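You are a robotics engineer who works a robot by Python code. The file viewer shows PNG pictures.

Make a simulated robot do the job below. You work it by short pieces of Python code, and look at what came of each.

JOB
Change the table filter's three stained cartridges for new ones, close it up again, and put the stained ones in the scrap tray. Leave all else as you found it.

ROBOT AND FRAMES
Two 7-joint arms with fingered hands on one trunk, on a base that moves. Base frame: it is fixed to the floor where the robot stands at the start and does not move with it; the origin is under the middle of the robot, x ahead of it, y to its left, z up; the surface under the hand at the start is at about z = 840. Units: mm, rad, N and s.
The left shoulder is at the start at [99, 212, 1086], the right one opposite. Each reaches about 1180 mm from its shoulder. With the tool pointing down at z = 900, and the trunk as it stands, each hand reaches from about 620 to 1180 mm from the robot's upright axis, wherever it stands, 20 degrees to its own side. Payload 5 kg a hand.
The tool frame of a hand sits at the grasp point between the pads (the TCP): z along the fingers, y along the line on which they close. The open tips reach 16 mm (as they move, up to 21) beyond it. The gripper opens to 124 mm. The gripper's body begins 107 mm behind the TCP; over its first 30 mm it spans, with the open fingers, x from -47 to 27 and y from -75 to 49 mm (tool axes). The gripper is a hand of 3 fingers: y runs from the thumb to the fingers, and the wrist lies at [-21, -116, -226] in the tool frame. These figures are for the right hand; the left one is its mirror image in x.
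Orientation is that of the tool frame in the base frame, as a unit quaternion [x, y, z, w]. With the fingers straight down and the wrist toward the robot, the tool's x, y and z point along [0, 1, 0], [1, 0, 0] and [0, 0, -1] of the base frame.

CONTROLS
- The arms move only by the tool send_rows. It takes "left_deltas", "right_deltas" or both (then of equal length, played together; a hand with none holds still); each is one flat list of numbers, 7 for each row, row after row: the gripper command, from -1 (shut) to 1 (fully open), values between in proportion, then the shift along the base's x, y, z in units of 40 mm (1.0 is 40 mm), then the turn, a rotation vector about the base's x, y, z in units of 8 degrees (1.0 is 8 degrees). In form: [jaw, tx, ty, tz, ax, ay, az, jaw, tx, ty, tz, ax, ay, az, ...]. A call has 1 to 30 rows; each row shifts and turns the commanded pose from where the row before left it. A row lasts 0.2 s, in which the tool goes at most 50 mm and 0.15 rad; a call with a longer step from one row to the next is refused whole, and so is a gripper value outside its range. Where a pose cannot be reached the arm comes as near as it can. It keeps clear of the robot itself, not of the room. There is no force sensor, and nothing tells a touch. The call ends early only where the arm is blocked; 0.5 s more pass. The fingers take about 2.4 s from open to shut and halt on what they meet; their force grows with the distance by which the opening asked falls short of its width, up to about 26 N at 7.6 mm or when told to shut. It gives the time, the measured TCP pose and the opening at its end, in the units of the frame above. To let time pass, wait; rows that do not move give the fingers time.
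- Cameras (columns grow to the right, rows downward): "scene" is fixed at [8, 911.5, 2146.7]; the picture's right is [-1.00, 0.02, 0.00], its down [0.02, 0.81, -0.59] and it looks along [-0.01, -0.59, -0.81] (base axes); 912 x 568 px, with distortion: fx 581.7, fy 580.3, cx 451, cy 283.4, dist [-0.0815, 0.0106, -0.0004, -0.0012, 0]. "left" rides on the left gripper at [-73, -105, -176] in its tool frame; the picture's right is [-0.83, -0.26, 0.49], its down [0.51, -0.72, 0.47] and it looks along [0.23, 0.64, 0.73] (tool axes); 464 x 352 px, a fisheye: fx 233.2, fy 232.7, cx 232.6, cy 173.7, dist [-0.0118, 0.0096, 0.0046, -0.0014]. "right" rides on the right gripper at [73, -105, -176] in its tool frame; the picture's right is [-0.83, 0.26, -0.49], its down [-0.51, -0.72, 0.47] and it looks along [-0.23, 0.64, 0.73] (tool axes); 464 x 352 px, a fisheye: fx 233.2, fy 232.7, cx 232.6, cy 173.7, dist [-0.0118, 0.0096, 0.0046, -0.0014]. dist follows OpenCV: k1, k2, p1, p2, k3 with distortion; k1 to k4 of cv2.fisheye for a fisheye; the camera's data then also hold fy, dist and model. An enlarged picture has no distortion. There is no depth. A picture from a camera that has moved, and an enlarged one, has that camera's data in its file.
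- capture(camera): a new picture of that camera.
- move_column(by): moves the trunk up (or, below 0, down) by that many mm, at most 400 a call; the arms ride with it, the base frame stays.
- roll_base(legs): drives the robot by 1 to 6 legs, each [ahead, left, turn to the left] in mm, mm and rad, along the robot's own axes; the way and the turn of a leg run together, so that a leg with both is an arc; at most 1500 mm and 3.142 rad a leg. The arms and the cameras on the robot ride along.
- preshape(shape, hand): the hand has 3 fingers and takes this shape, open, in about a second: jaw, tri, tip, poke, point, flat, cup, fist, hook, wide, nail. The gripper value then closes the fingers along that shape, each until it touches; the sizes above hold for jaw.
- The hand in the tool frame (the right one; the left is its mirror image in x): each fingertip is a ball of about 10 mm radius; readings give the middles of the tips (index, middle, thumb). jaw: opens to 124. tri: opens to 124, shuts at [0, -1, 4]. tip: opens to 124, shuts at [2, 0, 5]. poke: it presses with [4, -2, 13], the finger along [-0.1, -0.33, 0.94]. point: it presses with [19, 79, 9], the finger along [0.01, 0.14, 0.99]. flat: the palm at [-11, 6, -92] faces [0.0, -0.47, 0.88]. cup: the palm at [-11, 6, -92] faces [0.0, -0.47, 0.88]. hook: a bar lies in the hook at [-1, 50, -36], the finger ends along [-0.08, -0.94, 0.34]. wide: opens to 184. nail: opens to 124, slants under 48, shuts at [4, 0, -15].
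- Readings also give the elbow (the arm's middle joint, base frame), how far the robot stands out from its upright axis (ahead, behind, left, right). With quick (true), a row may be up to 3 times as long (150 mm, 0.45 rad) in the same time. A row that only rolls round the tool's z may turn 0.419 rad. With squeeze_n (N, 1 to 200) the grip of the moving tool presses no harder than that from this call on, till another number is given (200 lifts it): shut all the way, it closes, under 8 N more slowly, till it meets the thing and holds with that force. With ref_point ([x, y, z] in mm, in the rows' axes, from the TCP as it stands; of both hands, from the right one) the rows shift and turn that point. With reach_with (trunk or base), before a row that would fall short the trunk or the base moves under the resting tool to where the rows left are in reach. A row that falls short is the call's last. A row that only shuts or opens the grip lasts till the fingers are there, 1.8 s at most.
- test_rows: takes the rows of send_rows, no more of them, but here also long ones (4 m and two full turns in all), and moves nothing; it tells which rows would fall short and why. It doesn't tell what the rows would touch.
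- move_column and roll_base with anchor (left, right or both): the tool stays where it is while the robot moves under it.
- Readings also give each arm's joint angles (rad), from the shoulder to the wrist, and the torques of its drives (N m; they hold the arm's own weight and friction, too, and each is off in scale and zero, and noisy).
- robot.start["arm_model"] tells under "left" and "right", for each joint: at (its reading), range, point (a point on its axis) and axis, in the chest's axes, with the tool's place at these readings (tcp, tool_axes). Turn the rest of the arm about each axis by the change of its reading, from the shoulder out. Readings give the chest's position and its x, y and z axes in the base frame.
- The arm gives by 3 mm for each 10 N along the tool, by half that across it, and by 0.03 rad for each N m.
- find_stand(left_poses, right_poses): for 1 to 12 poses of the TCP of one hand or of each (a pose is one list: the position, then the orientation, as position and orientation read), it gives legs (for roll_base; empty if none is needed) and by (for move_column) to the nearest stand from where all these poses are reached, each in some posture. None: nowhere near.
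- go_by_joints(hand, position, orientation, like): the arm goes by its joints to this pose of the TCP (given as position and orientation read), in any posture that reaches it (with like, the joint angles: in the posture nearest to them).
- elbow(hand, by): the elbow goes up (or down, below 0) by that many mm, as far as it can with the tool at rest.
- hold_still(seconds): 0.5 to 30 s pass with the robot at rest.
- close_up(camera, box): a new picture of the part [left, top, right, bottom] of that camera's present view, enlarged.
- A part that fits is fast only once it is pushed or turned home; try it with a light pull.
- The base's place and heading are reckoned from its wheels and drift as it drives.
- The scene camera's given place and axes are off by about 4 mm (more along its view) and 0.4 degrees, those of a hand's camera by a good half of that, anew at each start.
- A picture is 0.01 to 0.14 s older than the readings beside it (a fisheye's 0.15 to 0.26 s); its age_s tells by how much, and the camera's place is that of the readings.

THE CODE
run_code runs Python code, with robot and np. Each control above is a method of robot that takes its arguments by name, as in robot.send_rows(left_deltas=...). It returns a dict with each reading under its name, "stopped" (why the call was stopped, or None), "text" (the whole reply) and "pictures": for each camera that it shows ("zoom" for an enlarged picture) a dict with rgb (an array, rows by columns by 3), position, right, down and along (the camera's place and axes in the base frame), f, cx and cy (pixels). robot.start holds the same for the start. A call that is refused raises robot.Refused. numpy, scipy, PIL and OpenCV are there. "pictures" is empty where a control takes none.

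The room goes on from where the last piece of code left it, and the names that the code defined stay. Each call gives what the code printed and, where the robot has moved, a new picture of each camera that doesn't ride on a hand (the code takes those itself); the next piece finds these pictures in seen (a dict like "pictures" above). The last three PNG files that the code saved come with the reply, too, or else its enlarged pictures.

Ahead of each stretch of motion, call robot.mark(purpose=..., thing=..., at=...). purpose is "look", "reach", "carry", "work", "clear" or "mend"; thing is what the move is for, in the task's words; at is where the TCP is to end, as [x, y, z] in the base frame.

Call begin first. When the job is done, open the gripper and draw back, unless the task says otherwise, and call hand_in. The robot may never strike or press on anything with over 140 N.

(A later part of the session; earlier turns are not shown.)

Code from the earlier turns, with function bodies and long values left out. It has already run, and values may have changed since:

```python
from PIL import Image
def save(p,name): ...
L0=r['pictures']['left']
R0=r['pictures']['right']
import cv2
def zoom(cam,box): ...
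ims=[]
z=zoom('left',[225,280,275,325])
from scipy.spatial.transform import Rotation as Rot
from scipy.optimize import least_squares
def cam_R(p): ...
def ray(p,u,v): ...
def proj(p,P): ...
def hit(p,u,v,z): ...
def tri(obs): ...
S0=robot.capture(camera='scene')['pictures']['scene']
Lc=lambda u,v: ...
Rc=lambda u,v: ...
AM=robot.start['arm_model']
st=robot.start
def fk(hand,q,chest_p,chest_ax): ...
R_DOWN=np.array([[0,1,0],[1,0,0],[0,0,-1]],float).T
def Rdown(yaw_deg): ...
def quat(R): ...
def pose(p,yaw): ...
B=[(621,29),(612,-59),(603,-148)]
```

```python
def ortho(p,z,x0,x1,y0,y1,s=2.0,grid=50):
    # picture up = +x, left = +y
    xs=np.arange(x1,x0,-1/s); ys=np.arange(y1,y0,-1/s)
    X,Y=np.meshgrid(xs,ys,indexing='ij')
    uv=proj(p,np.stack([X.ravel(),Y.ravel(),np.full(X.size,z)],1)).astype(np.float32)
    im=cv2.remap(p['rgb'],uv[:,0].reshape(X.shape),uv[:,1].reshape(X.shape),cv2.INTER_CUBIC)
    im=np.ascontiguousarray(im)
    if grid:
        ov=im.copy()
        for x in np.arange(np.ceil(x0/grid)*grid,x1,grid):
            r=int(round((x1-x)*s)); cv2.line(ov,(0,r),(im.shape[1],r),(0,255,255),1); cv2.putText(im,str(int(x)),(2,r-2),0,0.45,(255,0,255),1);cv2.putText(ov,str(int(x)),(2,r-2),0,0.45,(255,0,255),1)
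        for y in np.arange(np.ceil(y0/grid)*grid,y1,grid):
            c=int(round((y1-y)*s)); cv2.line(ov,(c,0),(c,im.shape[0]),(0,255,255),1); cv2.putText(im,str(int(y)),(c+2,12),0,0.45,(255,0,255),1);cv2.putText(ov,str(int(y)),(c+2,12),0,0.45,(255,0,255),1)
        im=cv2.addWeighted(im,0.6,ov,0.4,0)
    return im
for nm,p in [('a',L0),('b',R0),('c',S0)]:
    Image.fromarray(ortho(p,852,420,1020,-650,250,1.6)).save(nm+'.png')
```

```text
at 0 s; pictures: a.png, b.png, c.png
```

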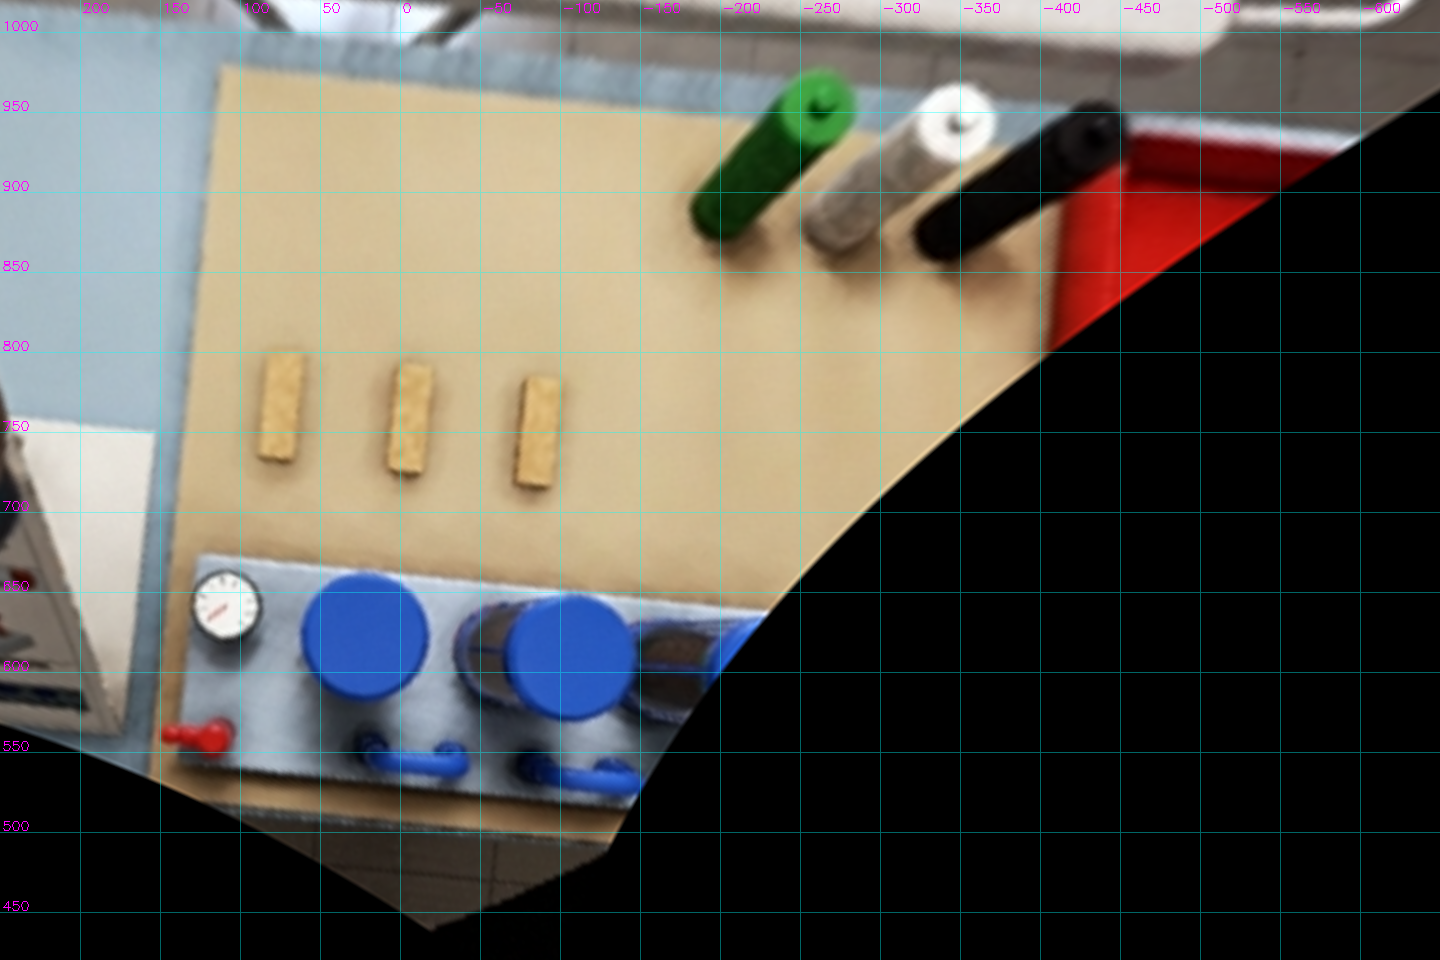

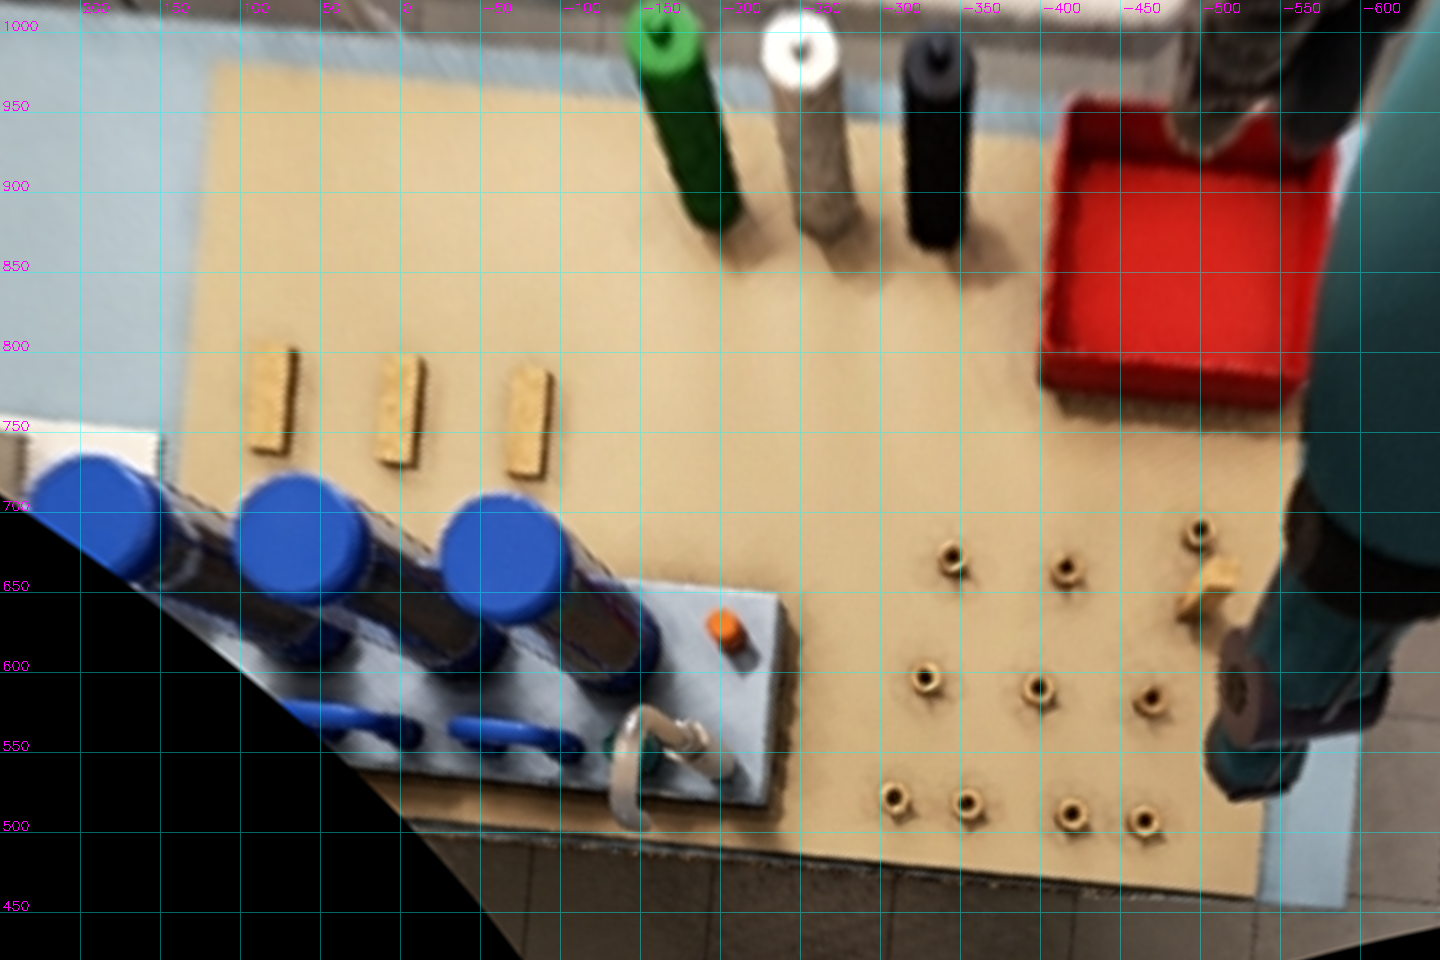

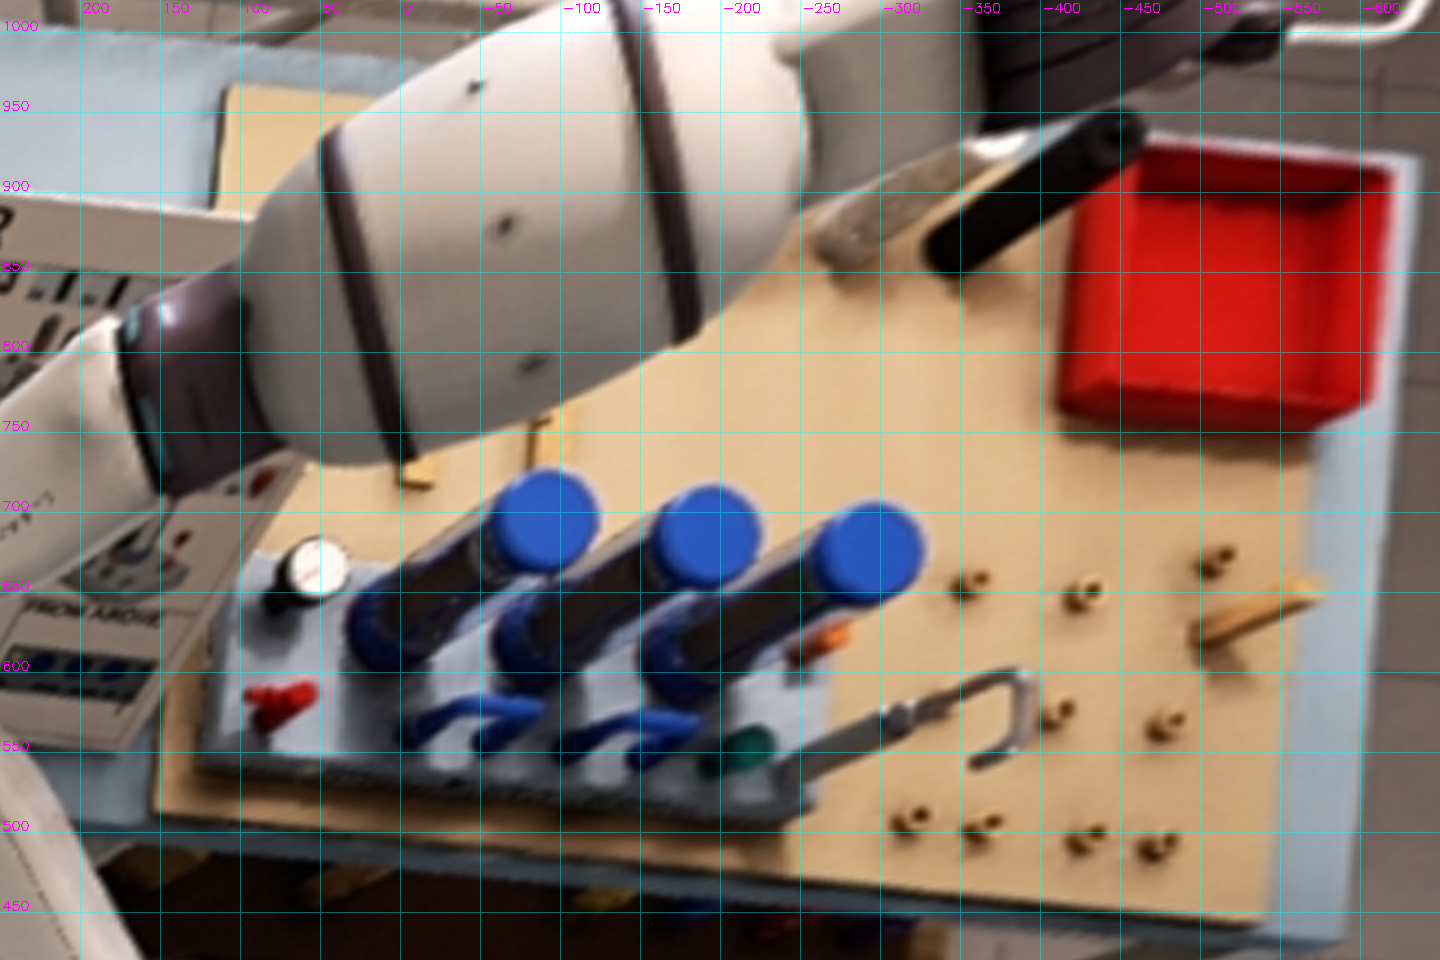

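```python
RAW={'left':L0,'right':R0,'scene':S0}
def zoom_at(cam,P,half_mm,raw=None):
    p=raw if raw is not None else robot.capture(camera=cam)['pictures'][cam]
    uv=proj(p,P)[0]; d=np.linalg.norm(np.array(P)-p['position']); h=half_mm*p['f']/d
    H,W=p['rgb'].shape[:2]
    box=[max(0,uv[0]-h),max(0,uv[1]-h),min(W,uv[0]+h),min(H,uv[1]+h)]
    z=zoom(cam,[int(round(b)) for b in box]); z['cam']=cam; return z
def circ(c,r,n=90,R=None):
    t=np.linspace(0,2*np.pi,n,endpoint=False); P=np.stack([r*np.cos(t),r*np.sin(t),0*t],1)
    if R is not None: P=P@R.T
    return np.array(c,float)+P
def sheet(ims,cols=3,size=600):
    ims=[cv2.resize(i,(size,int(size*i.shape[0]/i.shape[1])),interpolation=cv2.INTER_CUBIC) for i in ims]
    h=max(i.shape[0] for i in ims); ims=[np.pad(i,((0,h-i.shape[0]),(0,0),(0,0))) for i in ims]
    while len(ims)%cols: ims.append(np.zeros_like(ims[0]))
    return Image.fromarray(np.vstack([np.hstack(ims[i:i+cols]) for i in range(0,len(ims),cols)]))
Z={}
feat={'b1':(621,32,1006),'b2':(612,-55,1006),'b3':(603,-142,1006),'g':(884,-197,955),'w':(879,-264,955),'k':(873,-334,955),'gauge':(640,112,915),'orange':(612,-218,895)}
for n,P in feat.items():
    for cam in RAW:
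        uv=proj(RAW[cam],P)[0]; H,W=RAW[cam]['rgb'].shape[:2]
        if 3<uv[0]<W-3 and 3<uv[1]<H-3:
            Z[n,cam,0]=zoom_at(cam,P,45 if n[0]=='b' else 35,RAW[cam])
print([(k,z['f'],z['rgb'].shape) for k,z in Z.items()])
sheet([z['rgb'] for k,z in Z.items() if k[1]!='scene'],4,464).save('a.png')
sheet([z['rgb'] for k,z in Z.items() if k[1]=='scene'],3,608).save('b.png')
```

```text
[(('b1', 'left', 0), 849.5, (464, 464, 3)), (('b1', 'right', 0), 1122.8, (464, 464, 3)), (('b1', 'scene', 0), 8497.6, (572, 912, 3)), (('b2', 'left', 0), 627.5, (464, 464, 3)), (('b2', 'right', 0), 853.9, (464, 464, 3)), (('b2', 'scene', 0), 8497.6, (572, 912, 3)), (('b3', 'right', 0), 1076.2, (464, 464, 3)), (('b3', 'scene', 0), 8497.6, (572, 912, 3)), (('g', 'left', 0), 1730.9, (464, 464, 3)), (('g', 'right', 0), 1730.9, (464, 464, 3)), (('g', 'scene', 0), 8497.6, (572, 912, 3)), (('w', 'left', 0), 1585.6, (464, 464, 3)), (('w', 'right', 0), 1730.9, (464, 464, 3)), (('w', 'scene', 0), 8497.6, (572, 912, 3)), (('k', 'left', 0), 1342.2, (464, 464, 3)), (('k', 'right', 0), 1730.9, (464, 464, 3)), (('k', 'scene', 0), 8497.6, (572, 912, 3)), (('gauge', 'left', 0), 1695.6, (464, 464, 3)), (('gauge', 'scene', 0), 8497.6, (572, 912, 3)), (('orange', 'right', 0), 1730.9, (464, 464, 3)), (('orange', 'scene', 0), 8497.6, (572, 912, 3))]
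at 0 s; pictures: a.png, b.png
```

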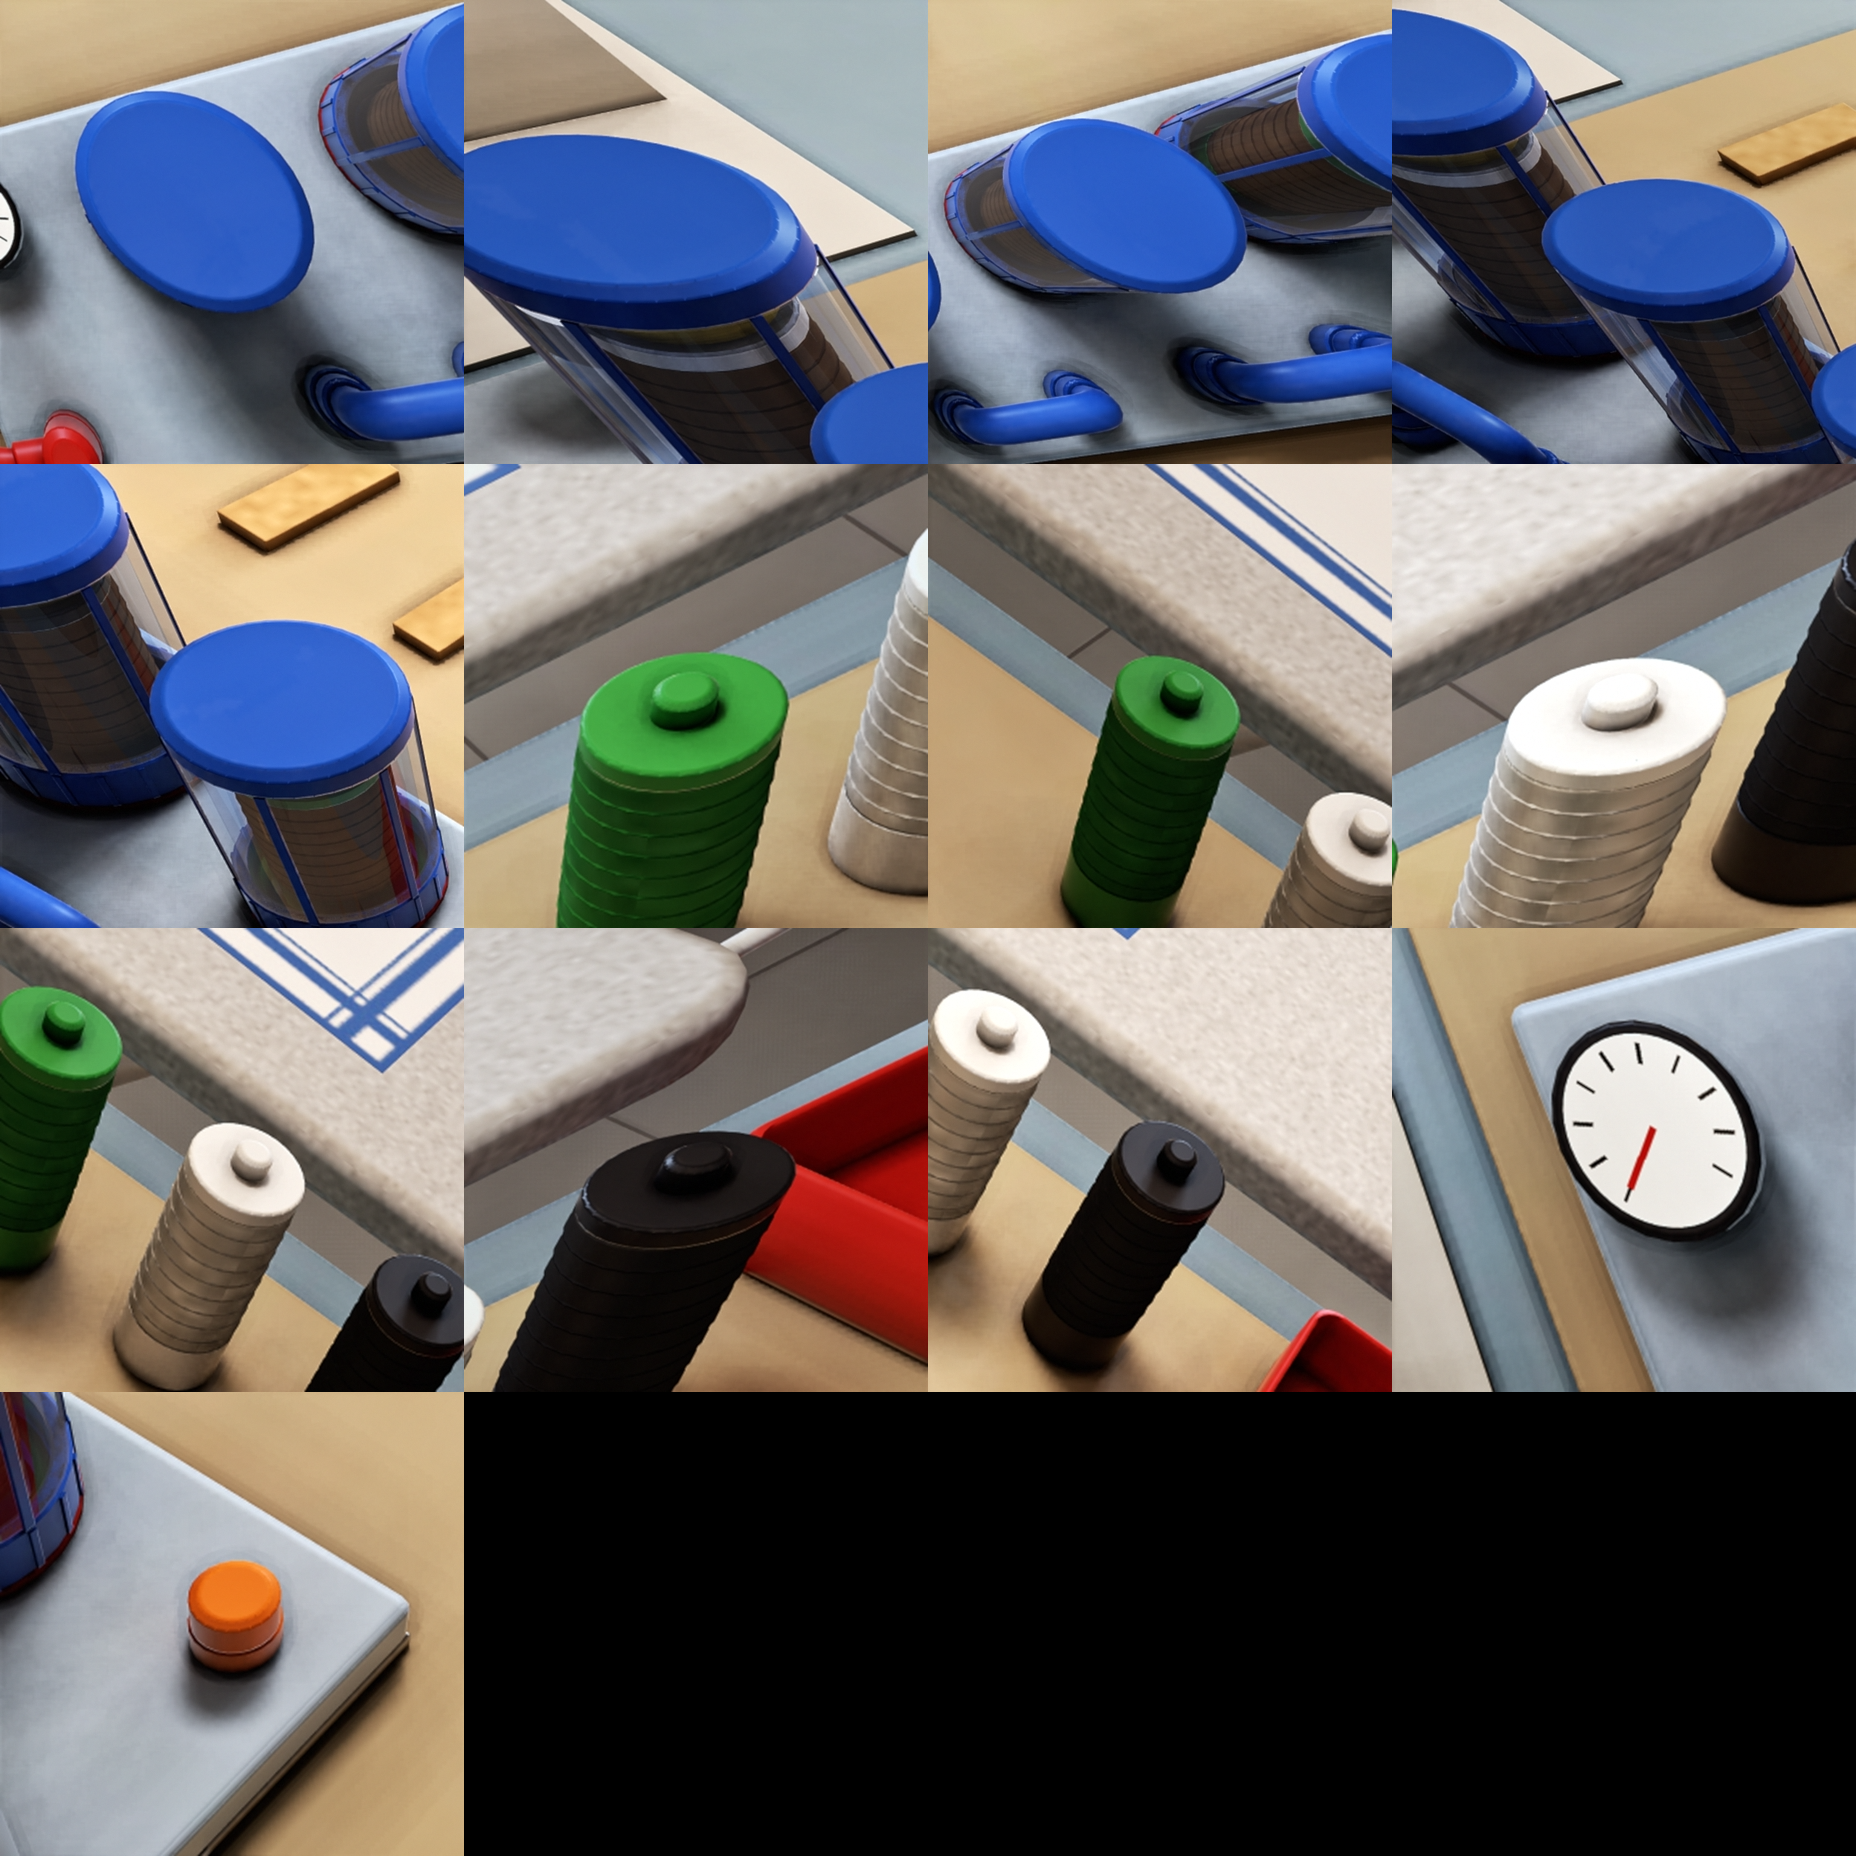

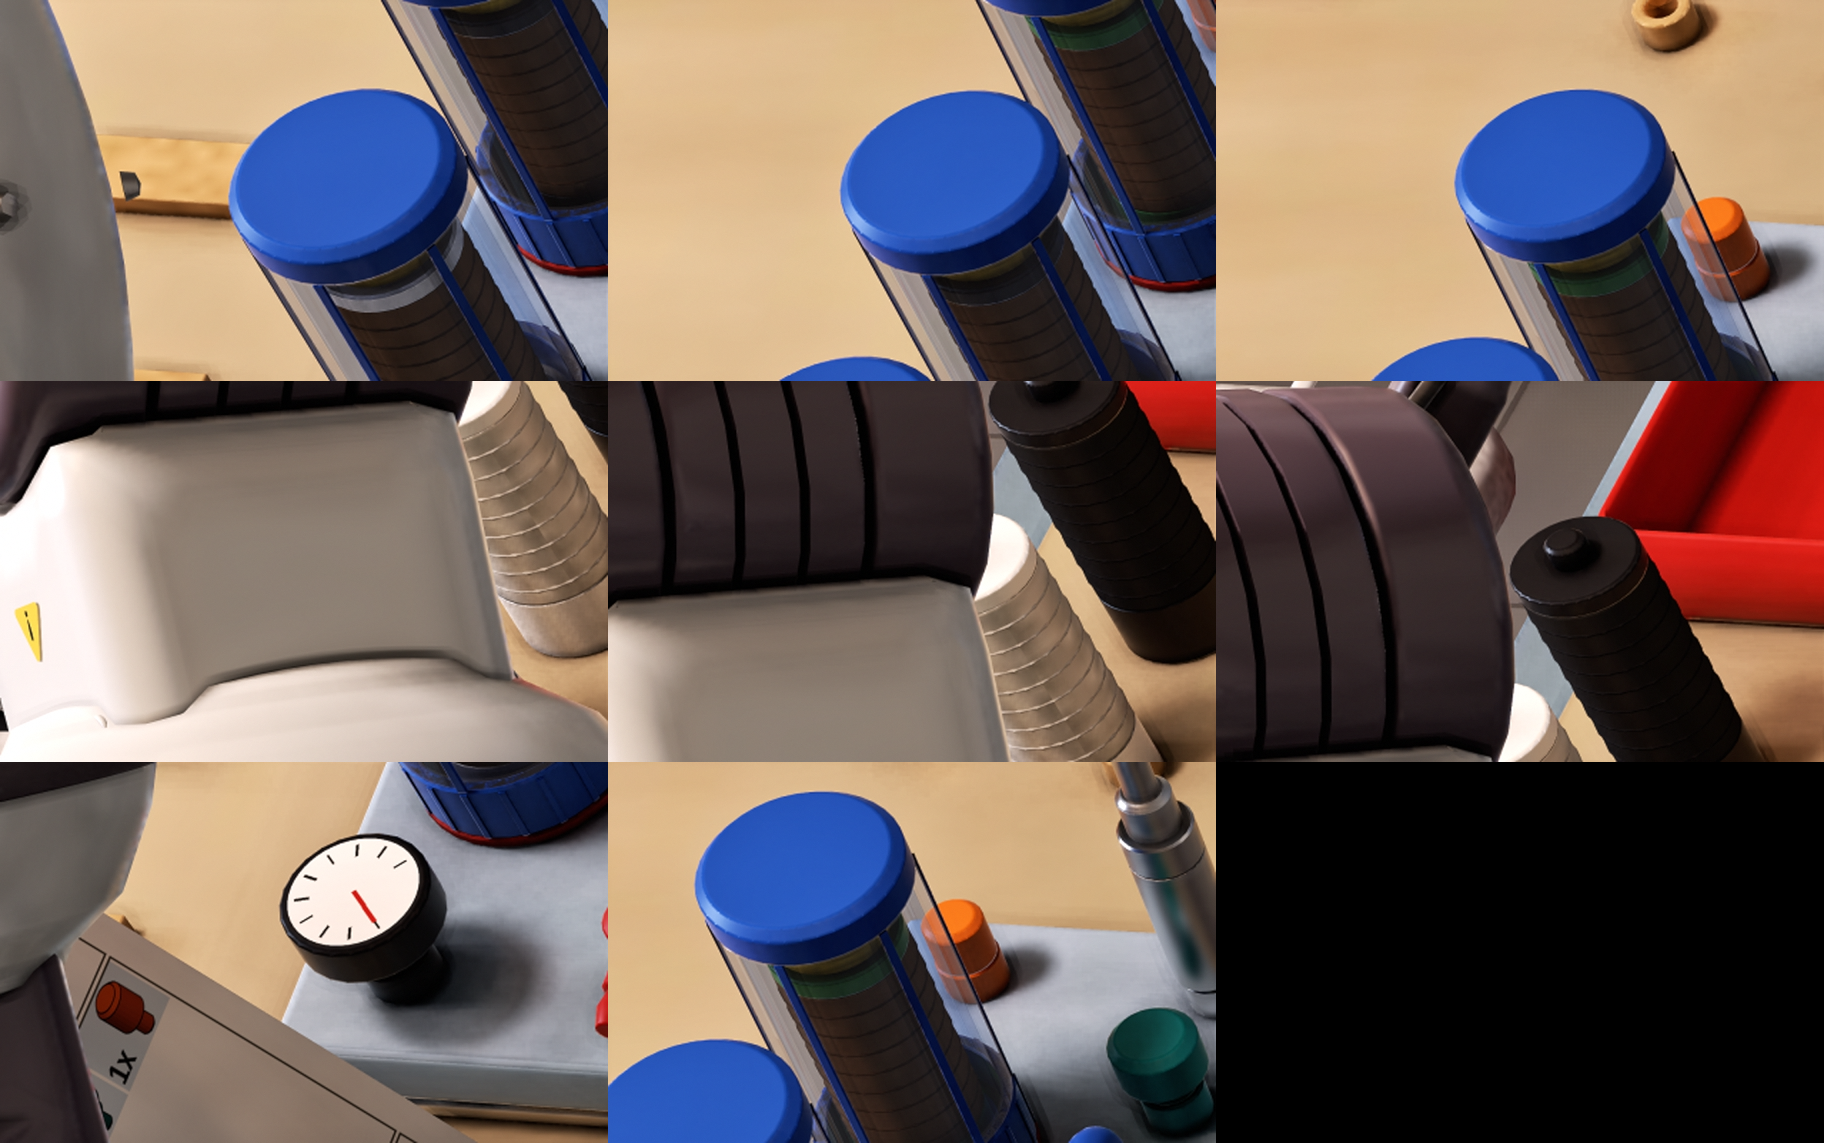

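```python
from scipy.ndimage import map_coordinates, gaussian_filter
from scipy.spatial import ConvexHull
CAL={c:np.zeros(6) for c in RAW}
def corr(p,cal=None):
    c=(cal or CAL)[p['cam']]; q=dict(p); R=cam_R(p)
    u,_,vt=np.linalg.svd(R); R=u@vt
    q['position']=p['position']+R.T@c[:3]
    R2=Rot.from_rotvec(c[3:]*1e-3).as_matrix()@R
    q['right'],q['down'],q['along']=R2
    return q
for c in RAW: RAW[c]['cam']=c
def outline(p,c,prof,R=None,n=72):
    ax=np.array([0,0,1.]) if R is None else R[:,2]
    uv=np.vstack([proj(p,circ(np.array(c)+ax*dz,r,n,R)) for dz,r in prof])
    if len(prof)==1:
        a=np.sum(uv[:,0]*np.roll(uv[:,1],-1)-uv[:,1]*np.roll(uv[:,0],-1))
        return uv if a>0 else uv[::-1]
    return uv[ConvexHull(uv).vertices]
def sdist(poly,pts):
    e=np.roll(poly,-1,0)-poly; L=np.linalg.norm(e,axis=1); ok=L>1e-9
    nrm=np.stack([e[ok,1],-e[ok,0]],1)/L[ok,None]
    return (pts@nrm.T-np.sum(poly[ok]*nrm,1)).max(1)
def resample(poly,n):
    P=np.vstack([poly,poly[:1]]); s=np.r_[0,np.cumsum(np.linalg.norm(np.diff(P,axis=0),axis=1))]
    t=np.linspace(0,s[-1],n,endpoint=False); Q=np.stack([np.interp(t,s,P[:,0]),np.interp(t,s,P[:,1])],1)
    e=np.roll(Q,-1,0)-np.roll(Q,1,0); N=np.stack([e[:,1],-e[:,0]],1); return Q,N/np.linalg.norm(N,axis=1)[:,None]
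def score(rgb,kind):
    f=rgb.astype(float); r,g,b=f[...,0],f[...,1],f[...,2]
    if kind=='blue': s=(b-r)/(b+r+30)
    elif kind=='green': s=(g-np.maximum(r,b))/(g+30)
    elif kind=='yellow': s=(np.minimum(r,g*1.3)-b)/(r+b+30)
    elif kind=='orange': s=(r-b)/(r+b+30)
    elif kind=='bright': s=f.mean(2)/255
    elif kind=='dark': s=-f.mean(2)/255
    elif kind=='logbright': s=np.log(f.mean(2)+10)/2
    elif kind=='logdark': s=-np.log(f.mean(2)+10)/2
    elif kind=='any': return gaussian_filter(np.log(f+20)/2,(0.8,0.8,0))
    return gaussian_filter(s,0.8)
def edges(S,poly,w,n=100,thr=0.02):
    Q,N=resample(poly,n); t=np.arange(-w,w+.01,0.25); out=[]; H,W=S.shape[:2]
    for q,nn in zip(Q,N):
        P=q+t[:,None]*nn
        if P.min()<1 or P[:,0].max()>W-2 or P[:,1].max()>H-2: continue
        if S.ndim==3:
            g=np.sqrt(sum(np.gradient(map_coordinates(S[...,k],[P[:,1],P[:,0]],order=1),0.25)**2 for k in range(3)))
        else: g=-np.gradient(map_coordinates(S,[P[:,1],P[:,0]],order=1),0.25)
        g=gaussian_filter(g,2); i=np.argmax(g)
        if g[i]>thr and 0<i<len(t)-1: out.append(P[i])
    return np.array(out)
def snap(p,c,prof,kind,ws=(8,3,1.5,0.8),thr=0.015,R=None,keep=0.5):
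    # per-picture fit, returns edge points and the apparent centre
    pc=corr(p); S=score(p['rgb'],kind); c=np.array(c,float)
    d=c-pc['position']; dist=np.linalg.norm(d); d/=dist
    ppm=np.sqrt(abs(cv2.contourArea(outline(pc,c,[(0,10)],R=Rot.align_vectors([d],[[0,0,1]])[0].as_matrix()).astype(np.float32)))/np.pi)/10
    x=np.zeros(3)
    for k,w in enumerate(ws):
        E=edges(S,outline(pc,c+x,prof,R),max(2,w*ppm),thr=thr)
        def res(x): return np.r_[sdist(outline(pc,c+x,prof,R),E)/ppm,(x@d)/(15 if k<1 else 60)*3]
        x=least_squares(res,x,loss='cauchy',f_scale=max(0.2,w/6)).x
    r=sdist(outline(pc,c+x,prof,R),E)/ppm
    return dict(p=p,E=E[np.abs(r)<keep],c=c+x,ppm=ppm,prof=prof,R=R,rms=np.sqrt(np.mean(r[np.abs(r)<keep]**2)))
def draw(o,c=None,prof=None,size=600):
    p=o['p']; k=size/p['rgb'].shape[1]; im=cv2.resize(p['rgb'],None,fx=k,fy=k,interpolation=cv2.INTER_CUBIC)
    poly=outline(corr(p),o['c'] if c is None else c,prof or o['prof'],o['R'])
    cv2.polylines(im,[np.round(((poly+.5)*k-.5)*16).astype(np.int32)],True,(255,0,255),1,cv2.LINE_AA,4)
    for e in o['E']: cv2.circle(im,tuple(np.round((e+.5)*k-.5).astype(int)),1,(255,255,0),-1)
    return im
LID=[(0,25),(-2.5,27.7),(-10,27.7)]
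OBS={}
for n in ['b1','b2','b3']:
    for cam in RAW:
        if (n,cam,0) in Z:
            c0=np.array(feat[n],float)
            if cam=='scene': c0+=[-8,-10,0]
            OBS[n,cam,0]=o=snap(Z[n,cam,0],c0,LID,'blue'); print(n,cam,o['c'],len(o['E']),round(o['rms'],2))
for n,kind in [('g','bright'),('w','bright'),('k','any')]:
    for cam in ['left','right']:
        OBS[n,cam,0]=o=snap(Z[n,cam,0],feat[n],[(0,17.5)],'any',ws=(3,1.5,0.8)); print(n,cam,o['c'],len(o['E']),round(o['rms'],2))
sheet([draw(o) for o in OBS.values()],4,480).save('a.png')
```

```text
b1 left [ 621.2    33.33 1011.67] 100 0.08
b1 right [ 620.52   25.55 1017.69] 78 0.16
b1 scene [ 605.3    39.58 1022.57] 98 0.13
b2 left [ 612.28  -55.4  1011.8 ] 73 0.13
b2 right [ 613.65  -59.72 1014.66] 95 0.13
b2 scene [ 595.52  -47.67 1023.83] 97 0.16
b3 right [ 605.55 -147.68 1013.84] 92 0.11
b3 scene [ 585.94 -134.93 1024.82] 98 0.19
g left [ 869.89 -183.65  974.85] 97 0.13
g right [ 859.49 -207.55  982.47] 88 0.16
w left [ 859.1  -243.12  981.6 ] 98 0.09
w right [ 850.98 -272.23  984.64] 100 0.08
k left [ 855.7  -312.76  976.13] 99 0.15
k right [ 873.29 -336.85  957.01] 77 0.08
at 0 s; pictures: a.png
```

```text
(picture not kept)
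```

```python
PTS=[]  # (name,pic,uv,group,stance,range_model or None)
def add(n,o,stance,grp=None):
    pc=corr(o['p']); p={k:v for k,v in o['p'].items() if k!='rgb'}
    PTS.append(dict(n=n,p=p,uv=proj(pc,o['c'])[0],rng=np.linalg.norm(o['c']-pc['position']),grp=grp,st=stance,c0=o['c'].copy()))
for (n,cam,s),o in OBS.items():
    add(n,o,(cam,0),'lid' if n[0]=='b' else (None if n=='k' else 'cart'))
o=snap(Z['k','scene',0],hit(Z['k','scene',0],(1580-1216)*1.5,(555-381)*1.5,955),[(0,18.3)],'any',ws=(2,1,0.6)); add('k',o,('scene',0)); d1=draw(o)
o=snap(Z['gauge','left',0],hit(Z['gauge','left',0],1655-1392,1130-928,915),[(0,16)],'bright',ws=(3,1,0.6)); add('gauge',o,('left',0),'gauge'); d2=draw(o)
o=snap(Z['gauge','scene',0],hit(Z['gauge','scene',0],353*1.5,(892-762)*1.5,915),[(0,16)],'bright',ws=(3,1,0.6)); add('gauge',o,('scene',0),'gauge'); d3=draw(o)
ds=[d1,d2,d3]
# wooden sockets
socks={'s1':(666,-345),'s2':(660,-415),'s3':(684,-498),'s4':(519,-310),'s5':(505,-464),'s6':(585,-399)}
for n,(x,y) in socks.items():
    for cam,off in [('right',(0,0,0)),('scene',(-12,-4,0))]:
        Z[n,cam,0]=zoom_at(cam,np.array([x,y,864])+off,22,RAW[cam]); ds.append(Z[n,cam,0]['rgb'])
sheet(ds,5,380).save('a.png')
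def bundle(verbose=True,same=[['b1','b2','b3'],['g','w','k']]):
    names=sorted({o['n'] for o in PTS}); grps=sorted({o['grp'] for o in PTS if o['grp']}); sts=sorted({o['st'] for o in PTS if o['st'][0]!='scene'},key=str); cams=['left','right','scene']
    X0=np.array([np.mean([o['c0'] for o in PTS if o['n']==n],0) for n in names])
    def unp(x):
        i=0; cal={c:x[6*k:6*k+6] for k,c in enumerate(cams)}; i=18
        X=dict(zip(names,x[i:i+3*len(names)].reshape(-1,3))); i+=3*len(names)
        g=dict(zip(grps,x[i:i+len(grps)])); i+=len(grps)
        s=dict(zip(sts,x[i:].reshape(-1,6))); return cal,X,g,s
    def res(x,full=False):
        cal,X,g,s=unp(x); r=[]; info=[]
        for o in PTS:
            cam=o['p']['cam']; pc=corr(o['p'],{cam:cal[cam]+s.get(o['st'],0)})
            d=ray(pc,*o['uv']); v=X[o['n']]-pc['position']; e=v-d*(v@d)
            r+=list(e/0.25); er=0
            if o['grp']: er=(v@d)/(o['rng']*g[o['grp']])-1; r.append(er/0.006)
            info.append((o['n'],o['st'],round(np.linalg.norm(e),2),round(er*100,1)))
        for c in cams:
            k=1.0 if c=='scene' else 0.55
            r+=list(cal[c]/(np.array([4,4,7,6,6,6])*k))
        for v in s.values(): r+=list(v/np.array([.25,.25,.25,.8,.8,.8]))
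        for grp in same:
            grp=[n for n in grp if n in X]
            for a,b in zip(grp,grp[1:]): r.append((X[a][2]-X[b][2])/0.15)
        r+=list((X['b1']+X['b3']-2*X['b2'])/0.2)
        return info if full else np.array(r)
    x0=np.r_[np.concatenate([CAL[c] for c in cams]),X0.ravel(),np.ones(len(grps)),np.zeros(6*len(sts))]
    sol=least_squares(res,x0,loss='soft_l1',f_scale=2.0); cal,X,g,s=unp(sol.x)
    if verbose:
        print('cal',cal); print({k:round(v,4) for k,v in g.items()}); print([i for i in res(sol.x,True) if i[2]>0.4 or abs(i[3])>1.2])
        for n in names: print(n,X[n])
    return cal,X,g,s
cal,X,g,s=bundle()
```

```text
cal {'left': array([-0.72, -1.28, -0.75,  0.45,  1.54,  2.55]), 'right': array([-0.78,  1.51, -0.43,  2.07,  0.86, -1.94]), 'scene': array([-1.34,  0.73,  0.33,  0.34,  5.87,  1.74])}
{'cart': np.float64(1.0768), 'gauge': np.float64(1.0318), 'lid': np.float64(1.0117)}
[]
b1 [ 622.3    32.68 1010.3 ]
b2 [ 613.57  -56.74 1010.3 ]
b3 [ 604.83 -146.13 1010.29]
g [ 887.62 -198.72  952.33]
gauge [639.17 101.34 922.26]
k [ 873.86 -337.32  952.38]
w [ 880.79 -267.83  952.34]
at 0 s; pictures: a.png
```

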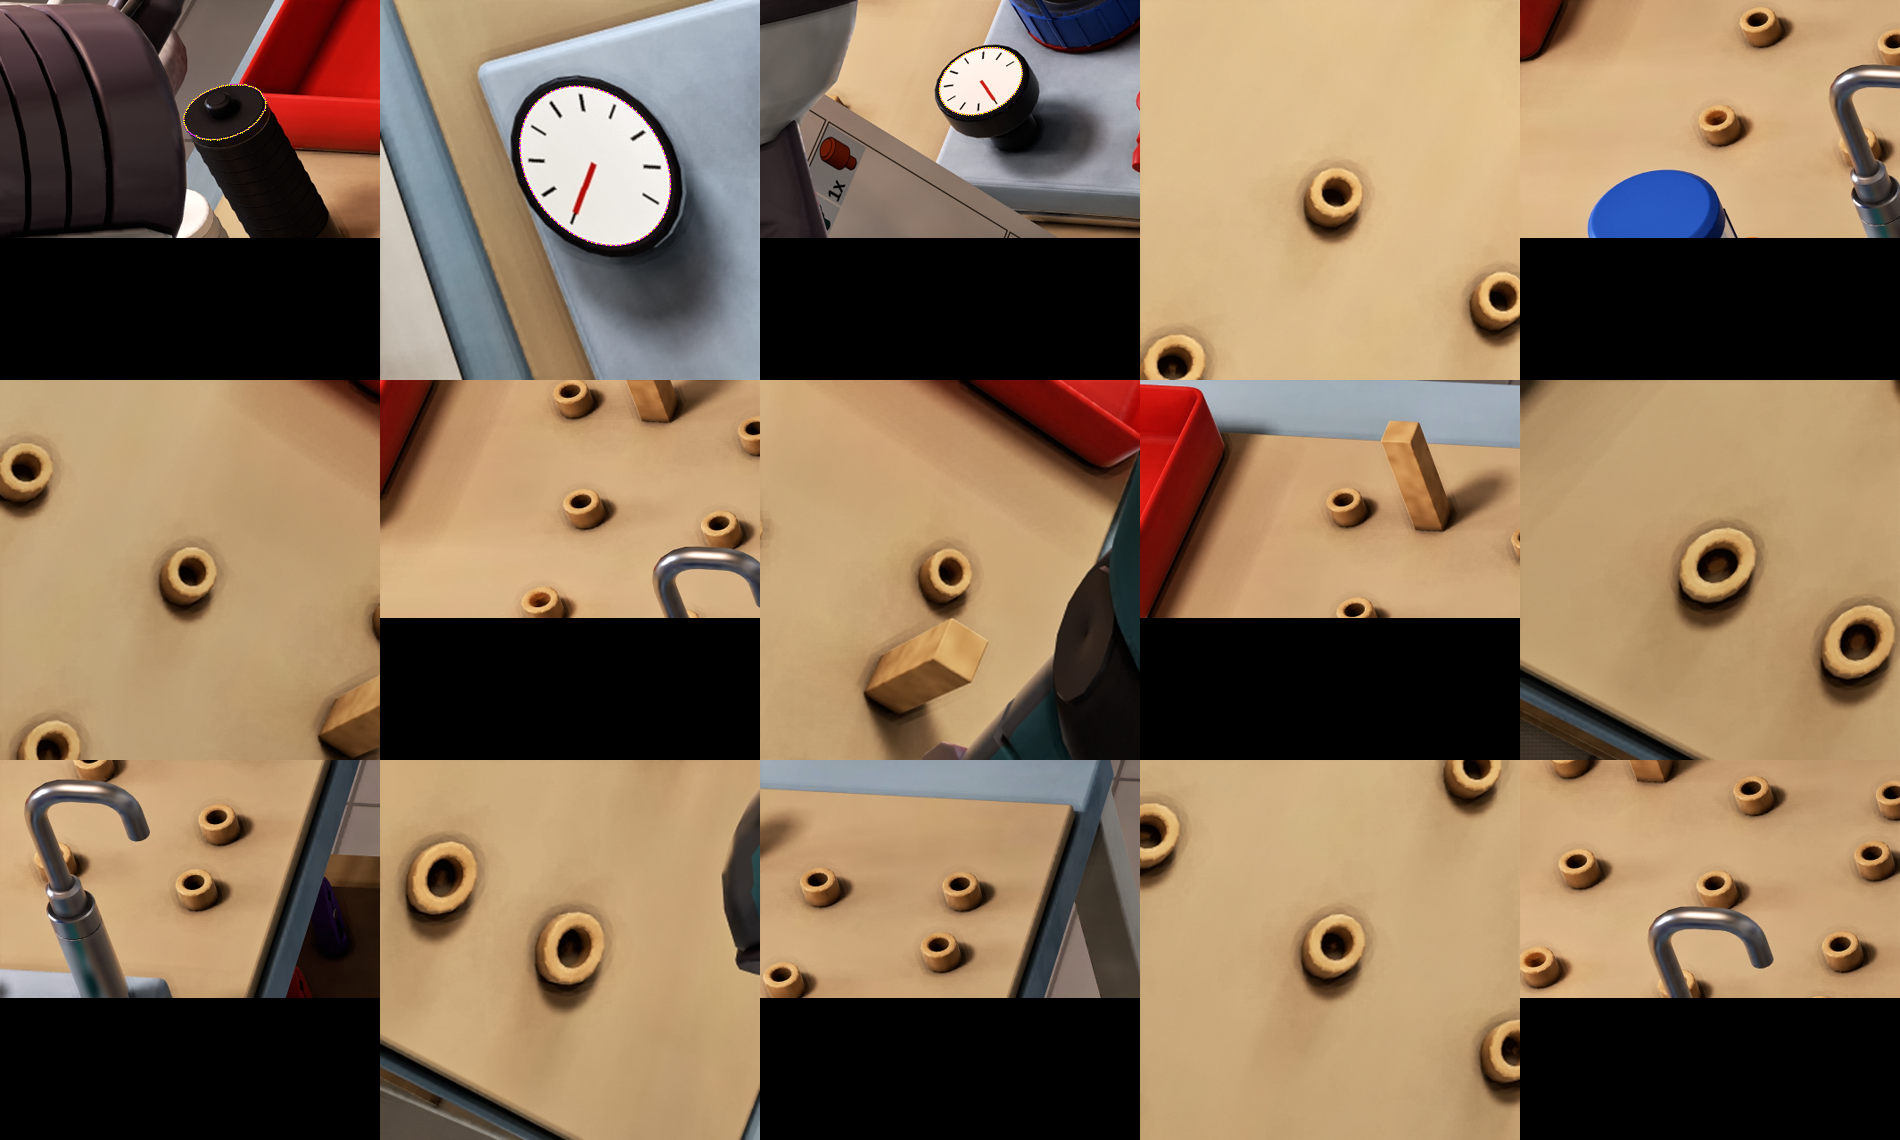

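```python
CAL.update(cal)
sc={'s1':((1336-1140,191),(1718-1520,118)),'s2':((191,571-380),(581-380,501-380)),'s3':((949-760,571-380),(1343-1140,501-380)),'s4':((1718-1520,565-380),(193,883-760)),'s5':((574-380,945-760),(959-760,884-760)),'s6':((1336-1140,943-760),(1714-1520,883-760))}
ds=[]
for n,(a,b) in sc.items():
    pr,ps=Z[n,'right',0],Z[n,'scene',0]
    P,e=tri([(corr(pr),*(np.array(a)*464/380)),(corr(ps),*(np.array(b)*912/380))]); print(n,P,e)
    for p,uv in [(pr,np.array(a)*464/380),(ps,np.array(b)*912/380)]:
        o=snap(p,hit(corr(p),*uv,P[2]),[(0,4.6)],'dark',ws=(1.2,0.7,0.5)); add(n,o,(p['cam'],0)); ds.append(draw(o))
cal,X,g,s=bundle(same=[['b1','b2','b3'],['g','w','k'],list(sc)]); CAL.update(cal)
def view(p,P,half,size=600,up=(0,0,1)):
    # re-aim picture at P, upright
    pc=corr(p); d=np.array(P,float)-pc['position']; D=np.linalg.norm(d); d/=D
    r=np.cross(d,up); r/=np.linalg.norm(r); dn=np.cross(d,r); f=size/2*D/half
    u,v=np.meshgrid(np.arange(size)-size/2+.5,np.arange(size)-size/2+.5)
    W=pc['position']+(d[None]*f+u.ravel()[:,None]*r+v.ravel()[:,None]*dn)
    uv=proj(pc,W).astype(np.float32)
    im=cv2.remap(p['rgb'],uv[:,0].reshape(size,size),uv[:,1].reshape(size,size),cv2.INTER_CUBIC)
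    return dict(rgb=im,position=pc['position'],right=r,down=dn,along=d,f=f,cx=size/2-.5,cy=size/2-.5,cam='none')
CAL['none']=np.zeros(6)
def overlay(v,items,col=(255,0,255)):
    im=v['rgb'].copy()
    for it in items:
        cv2.polylines(im,[np.round(proj(v,it)*16).astype(np.int32)],True,col,1,cv2.LINE_AA,4)
    return im
ims=[]
for n,cam,zc,h in [('b1','scene',945,75),('b3','right',940,75),('w','right',900,60),('g','left',900,60)]:
    P=np.r_[X[n][:2],zc]; p=zoom_at(cam,P,h*1.1,corr(RAW[cam])); Z[n+'full',cam,0]=p; v=view(p,P,h,900)
    if n[0]=='b': it=[circ(np.r_[X[n][:2],zz],rr) for zz,rr in [(1010.3,25.3),(1000,28),(895,29),(880,29)]]
    else: it=[circ(np.r_[X[n][:2],zz],rr) for zz,rr in [(960,5),(952.3,19),(852.3,19)]]
    ims.append(overlay(v,it))
sheet(ims,2,900).save('a.png')
```

```text
s1 [ 662.85 -346.21  864.66] [0.8, 0.8]
s2 [ 656.   -415.09  865.43] [0.37, 0.37]
s3 [ 678.12 -496.67  865.04] [0.28, 0.28]
s4 [ 517.1  -310.24  862.69] [0.05, 0.05]
s5 [ 502.35 -462.95  863.98] [0.79, 0.79]
s6 [ 583.1  -398.4   864.49] [0.33, 0.33]
cal {'left': array([-0.43, -1.21,  0.05,  1.29,  2.15,  2.43]), 'right': array([-1.14,  1.2 , -0.49,  4.59, -0.01, -2.08]), 'scene': array([-0.86, -0.78, -1.08,  1.6 ,  5.71,  2.66])}
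{'cart': np.float64(1.0808), 'gauge': np.float64(1.0331), 'lid': np.float64(1.0131)}
[]
b1 [ 622.6    32.87 1009.17]
b2 [ 613.82  -56.58 1009.17]
b3 [ 605.01 -146.   1009.16]
g [ 888.89 -199.08  949.88]
gauge [639.36 101.71 921.03]
k [ 875.12 -338.13  949.91]
s1 [ 663.37 -347.06  861.96]
s2 [ 656.79 -416.48  861.97]
s3 [ 678.77 -498.83  861.97]
s4 [ 516.5  -310.13  861.97]
s5 [ 501.63 -463.71  862.01]
s6 [ 583.35 -399.33  862.05]
w [ 882.04 -268.41  949.88]
at 0 s; pictures: a.png
```

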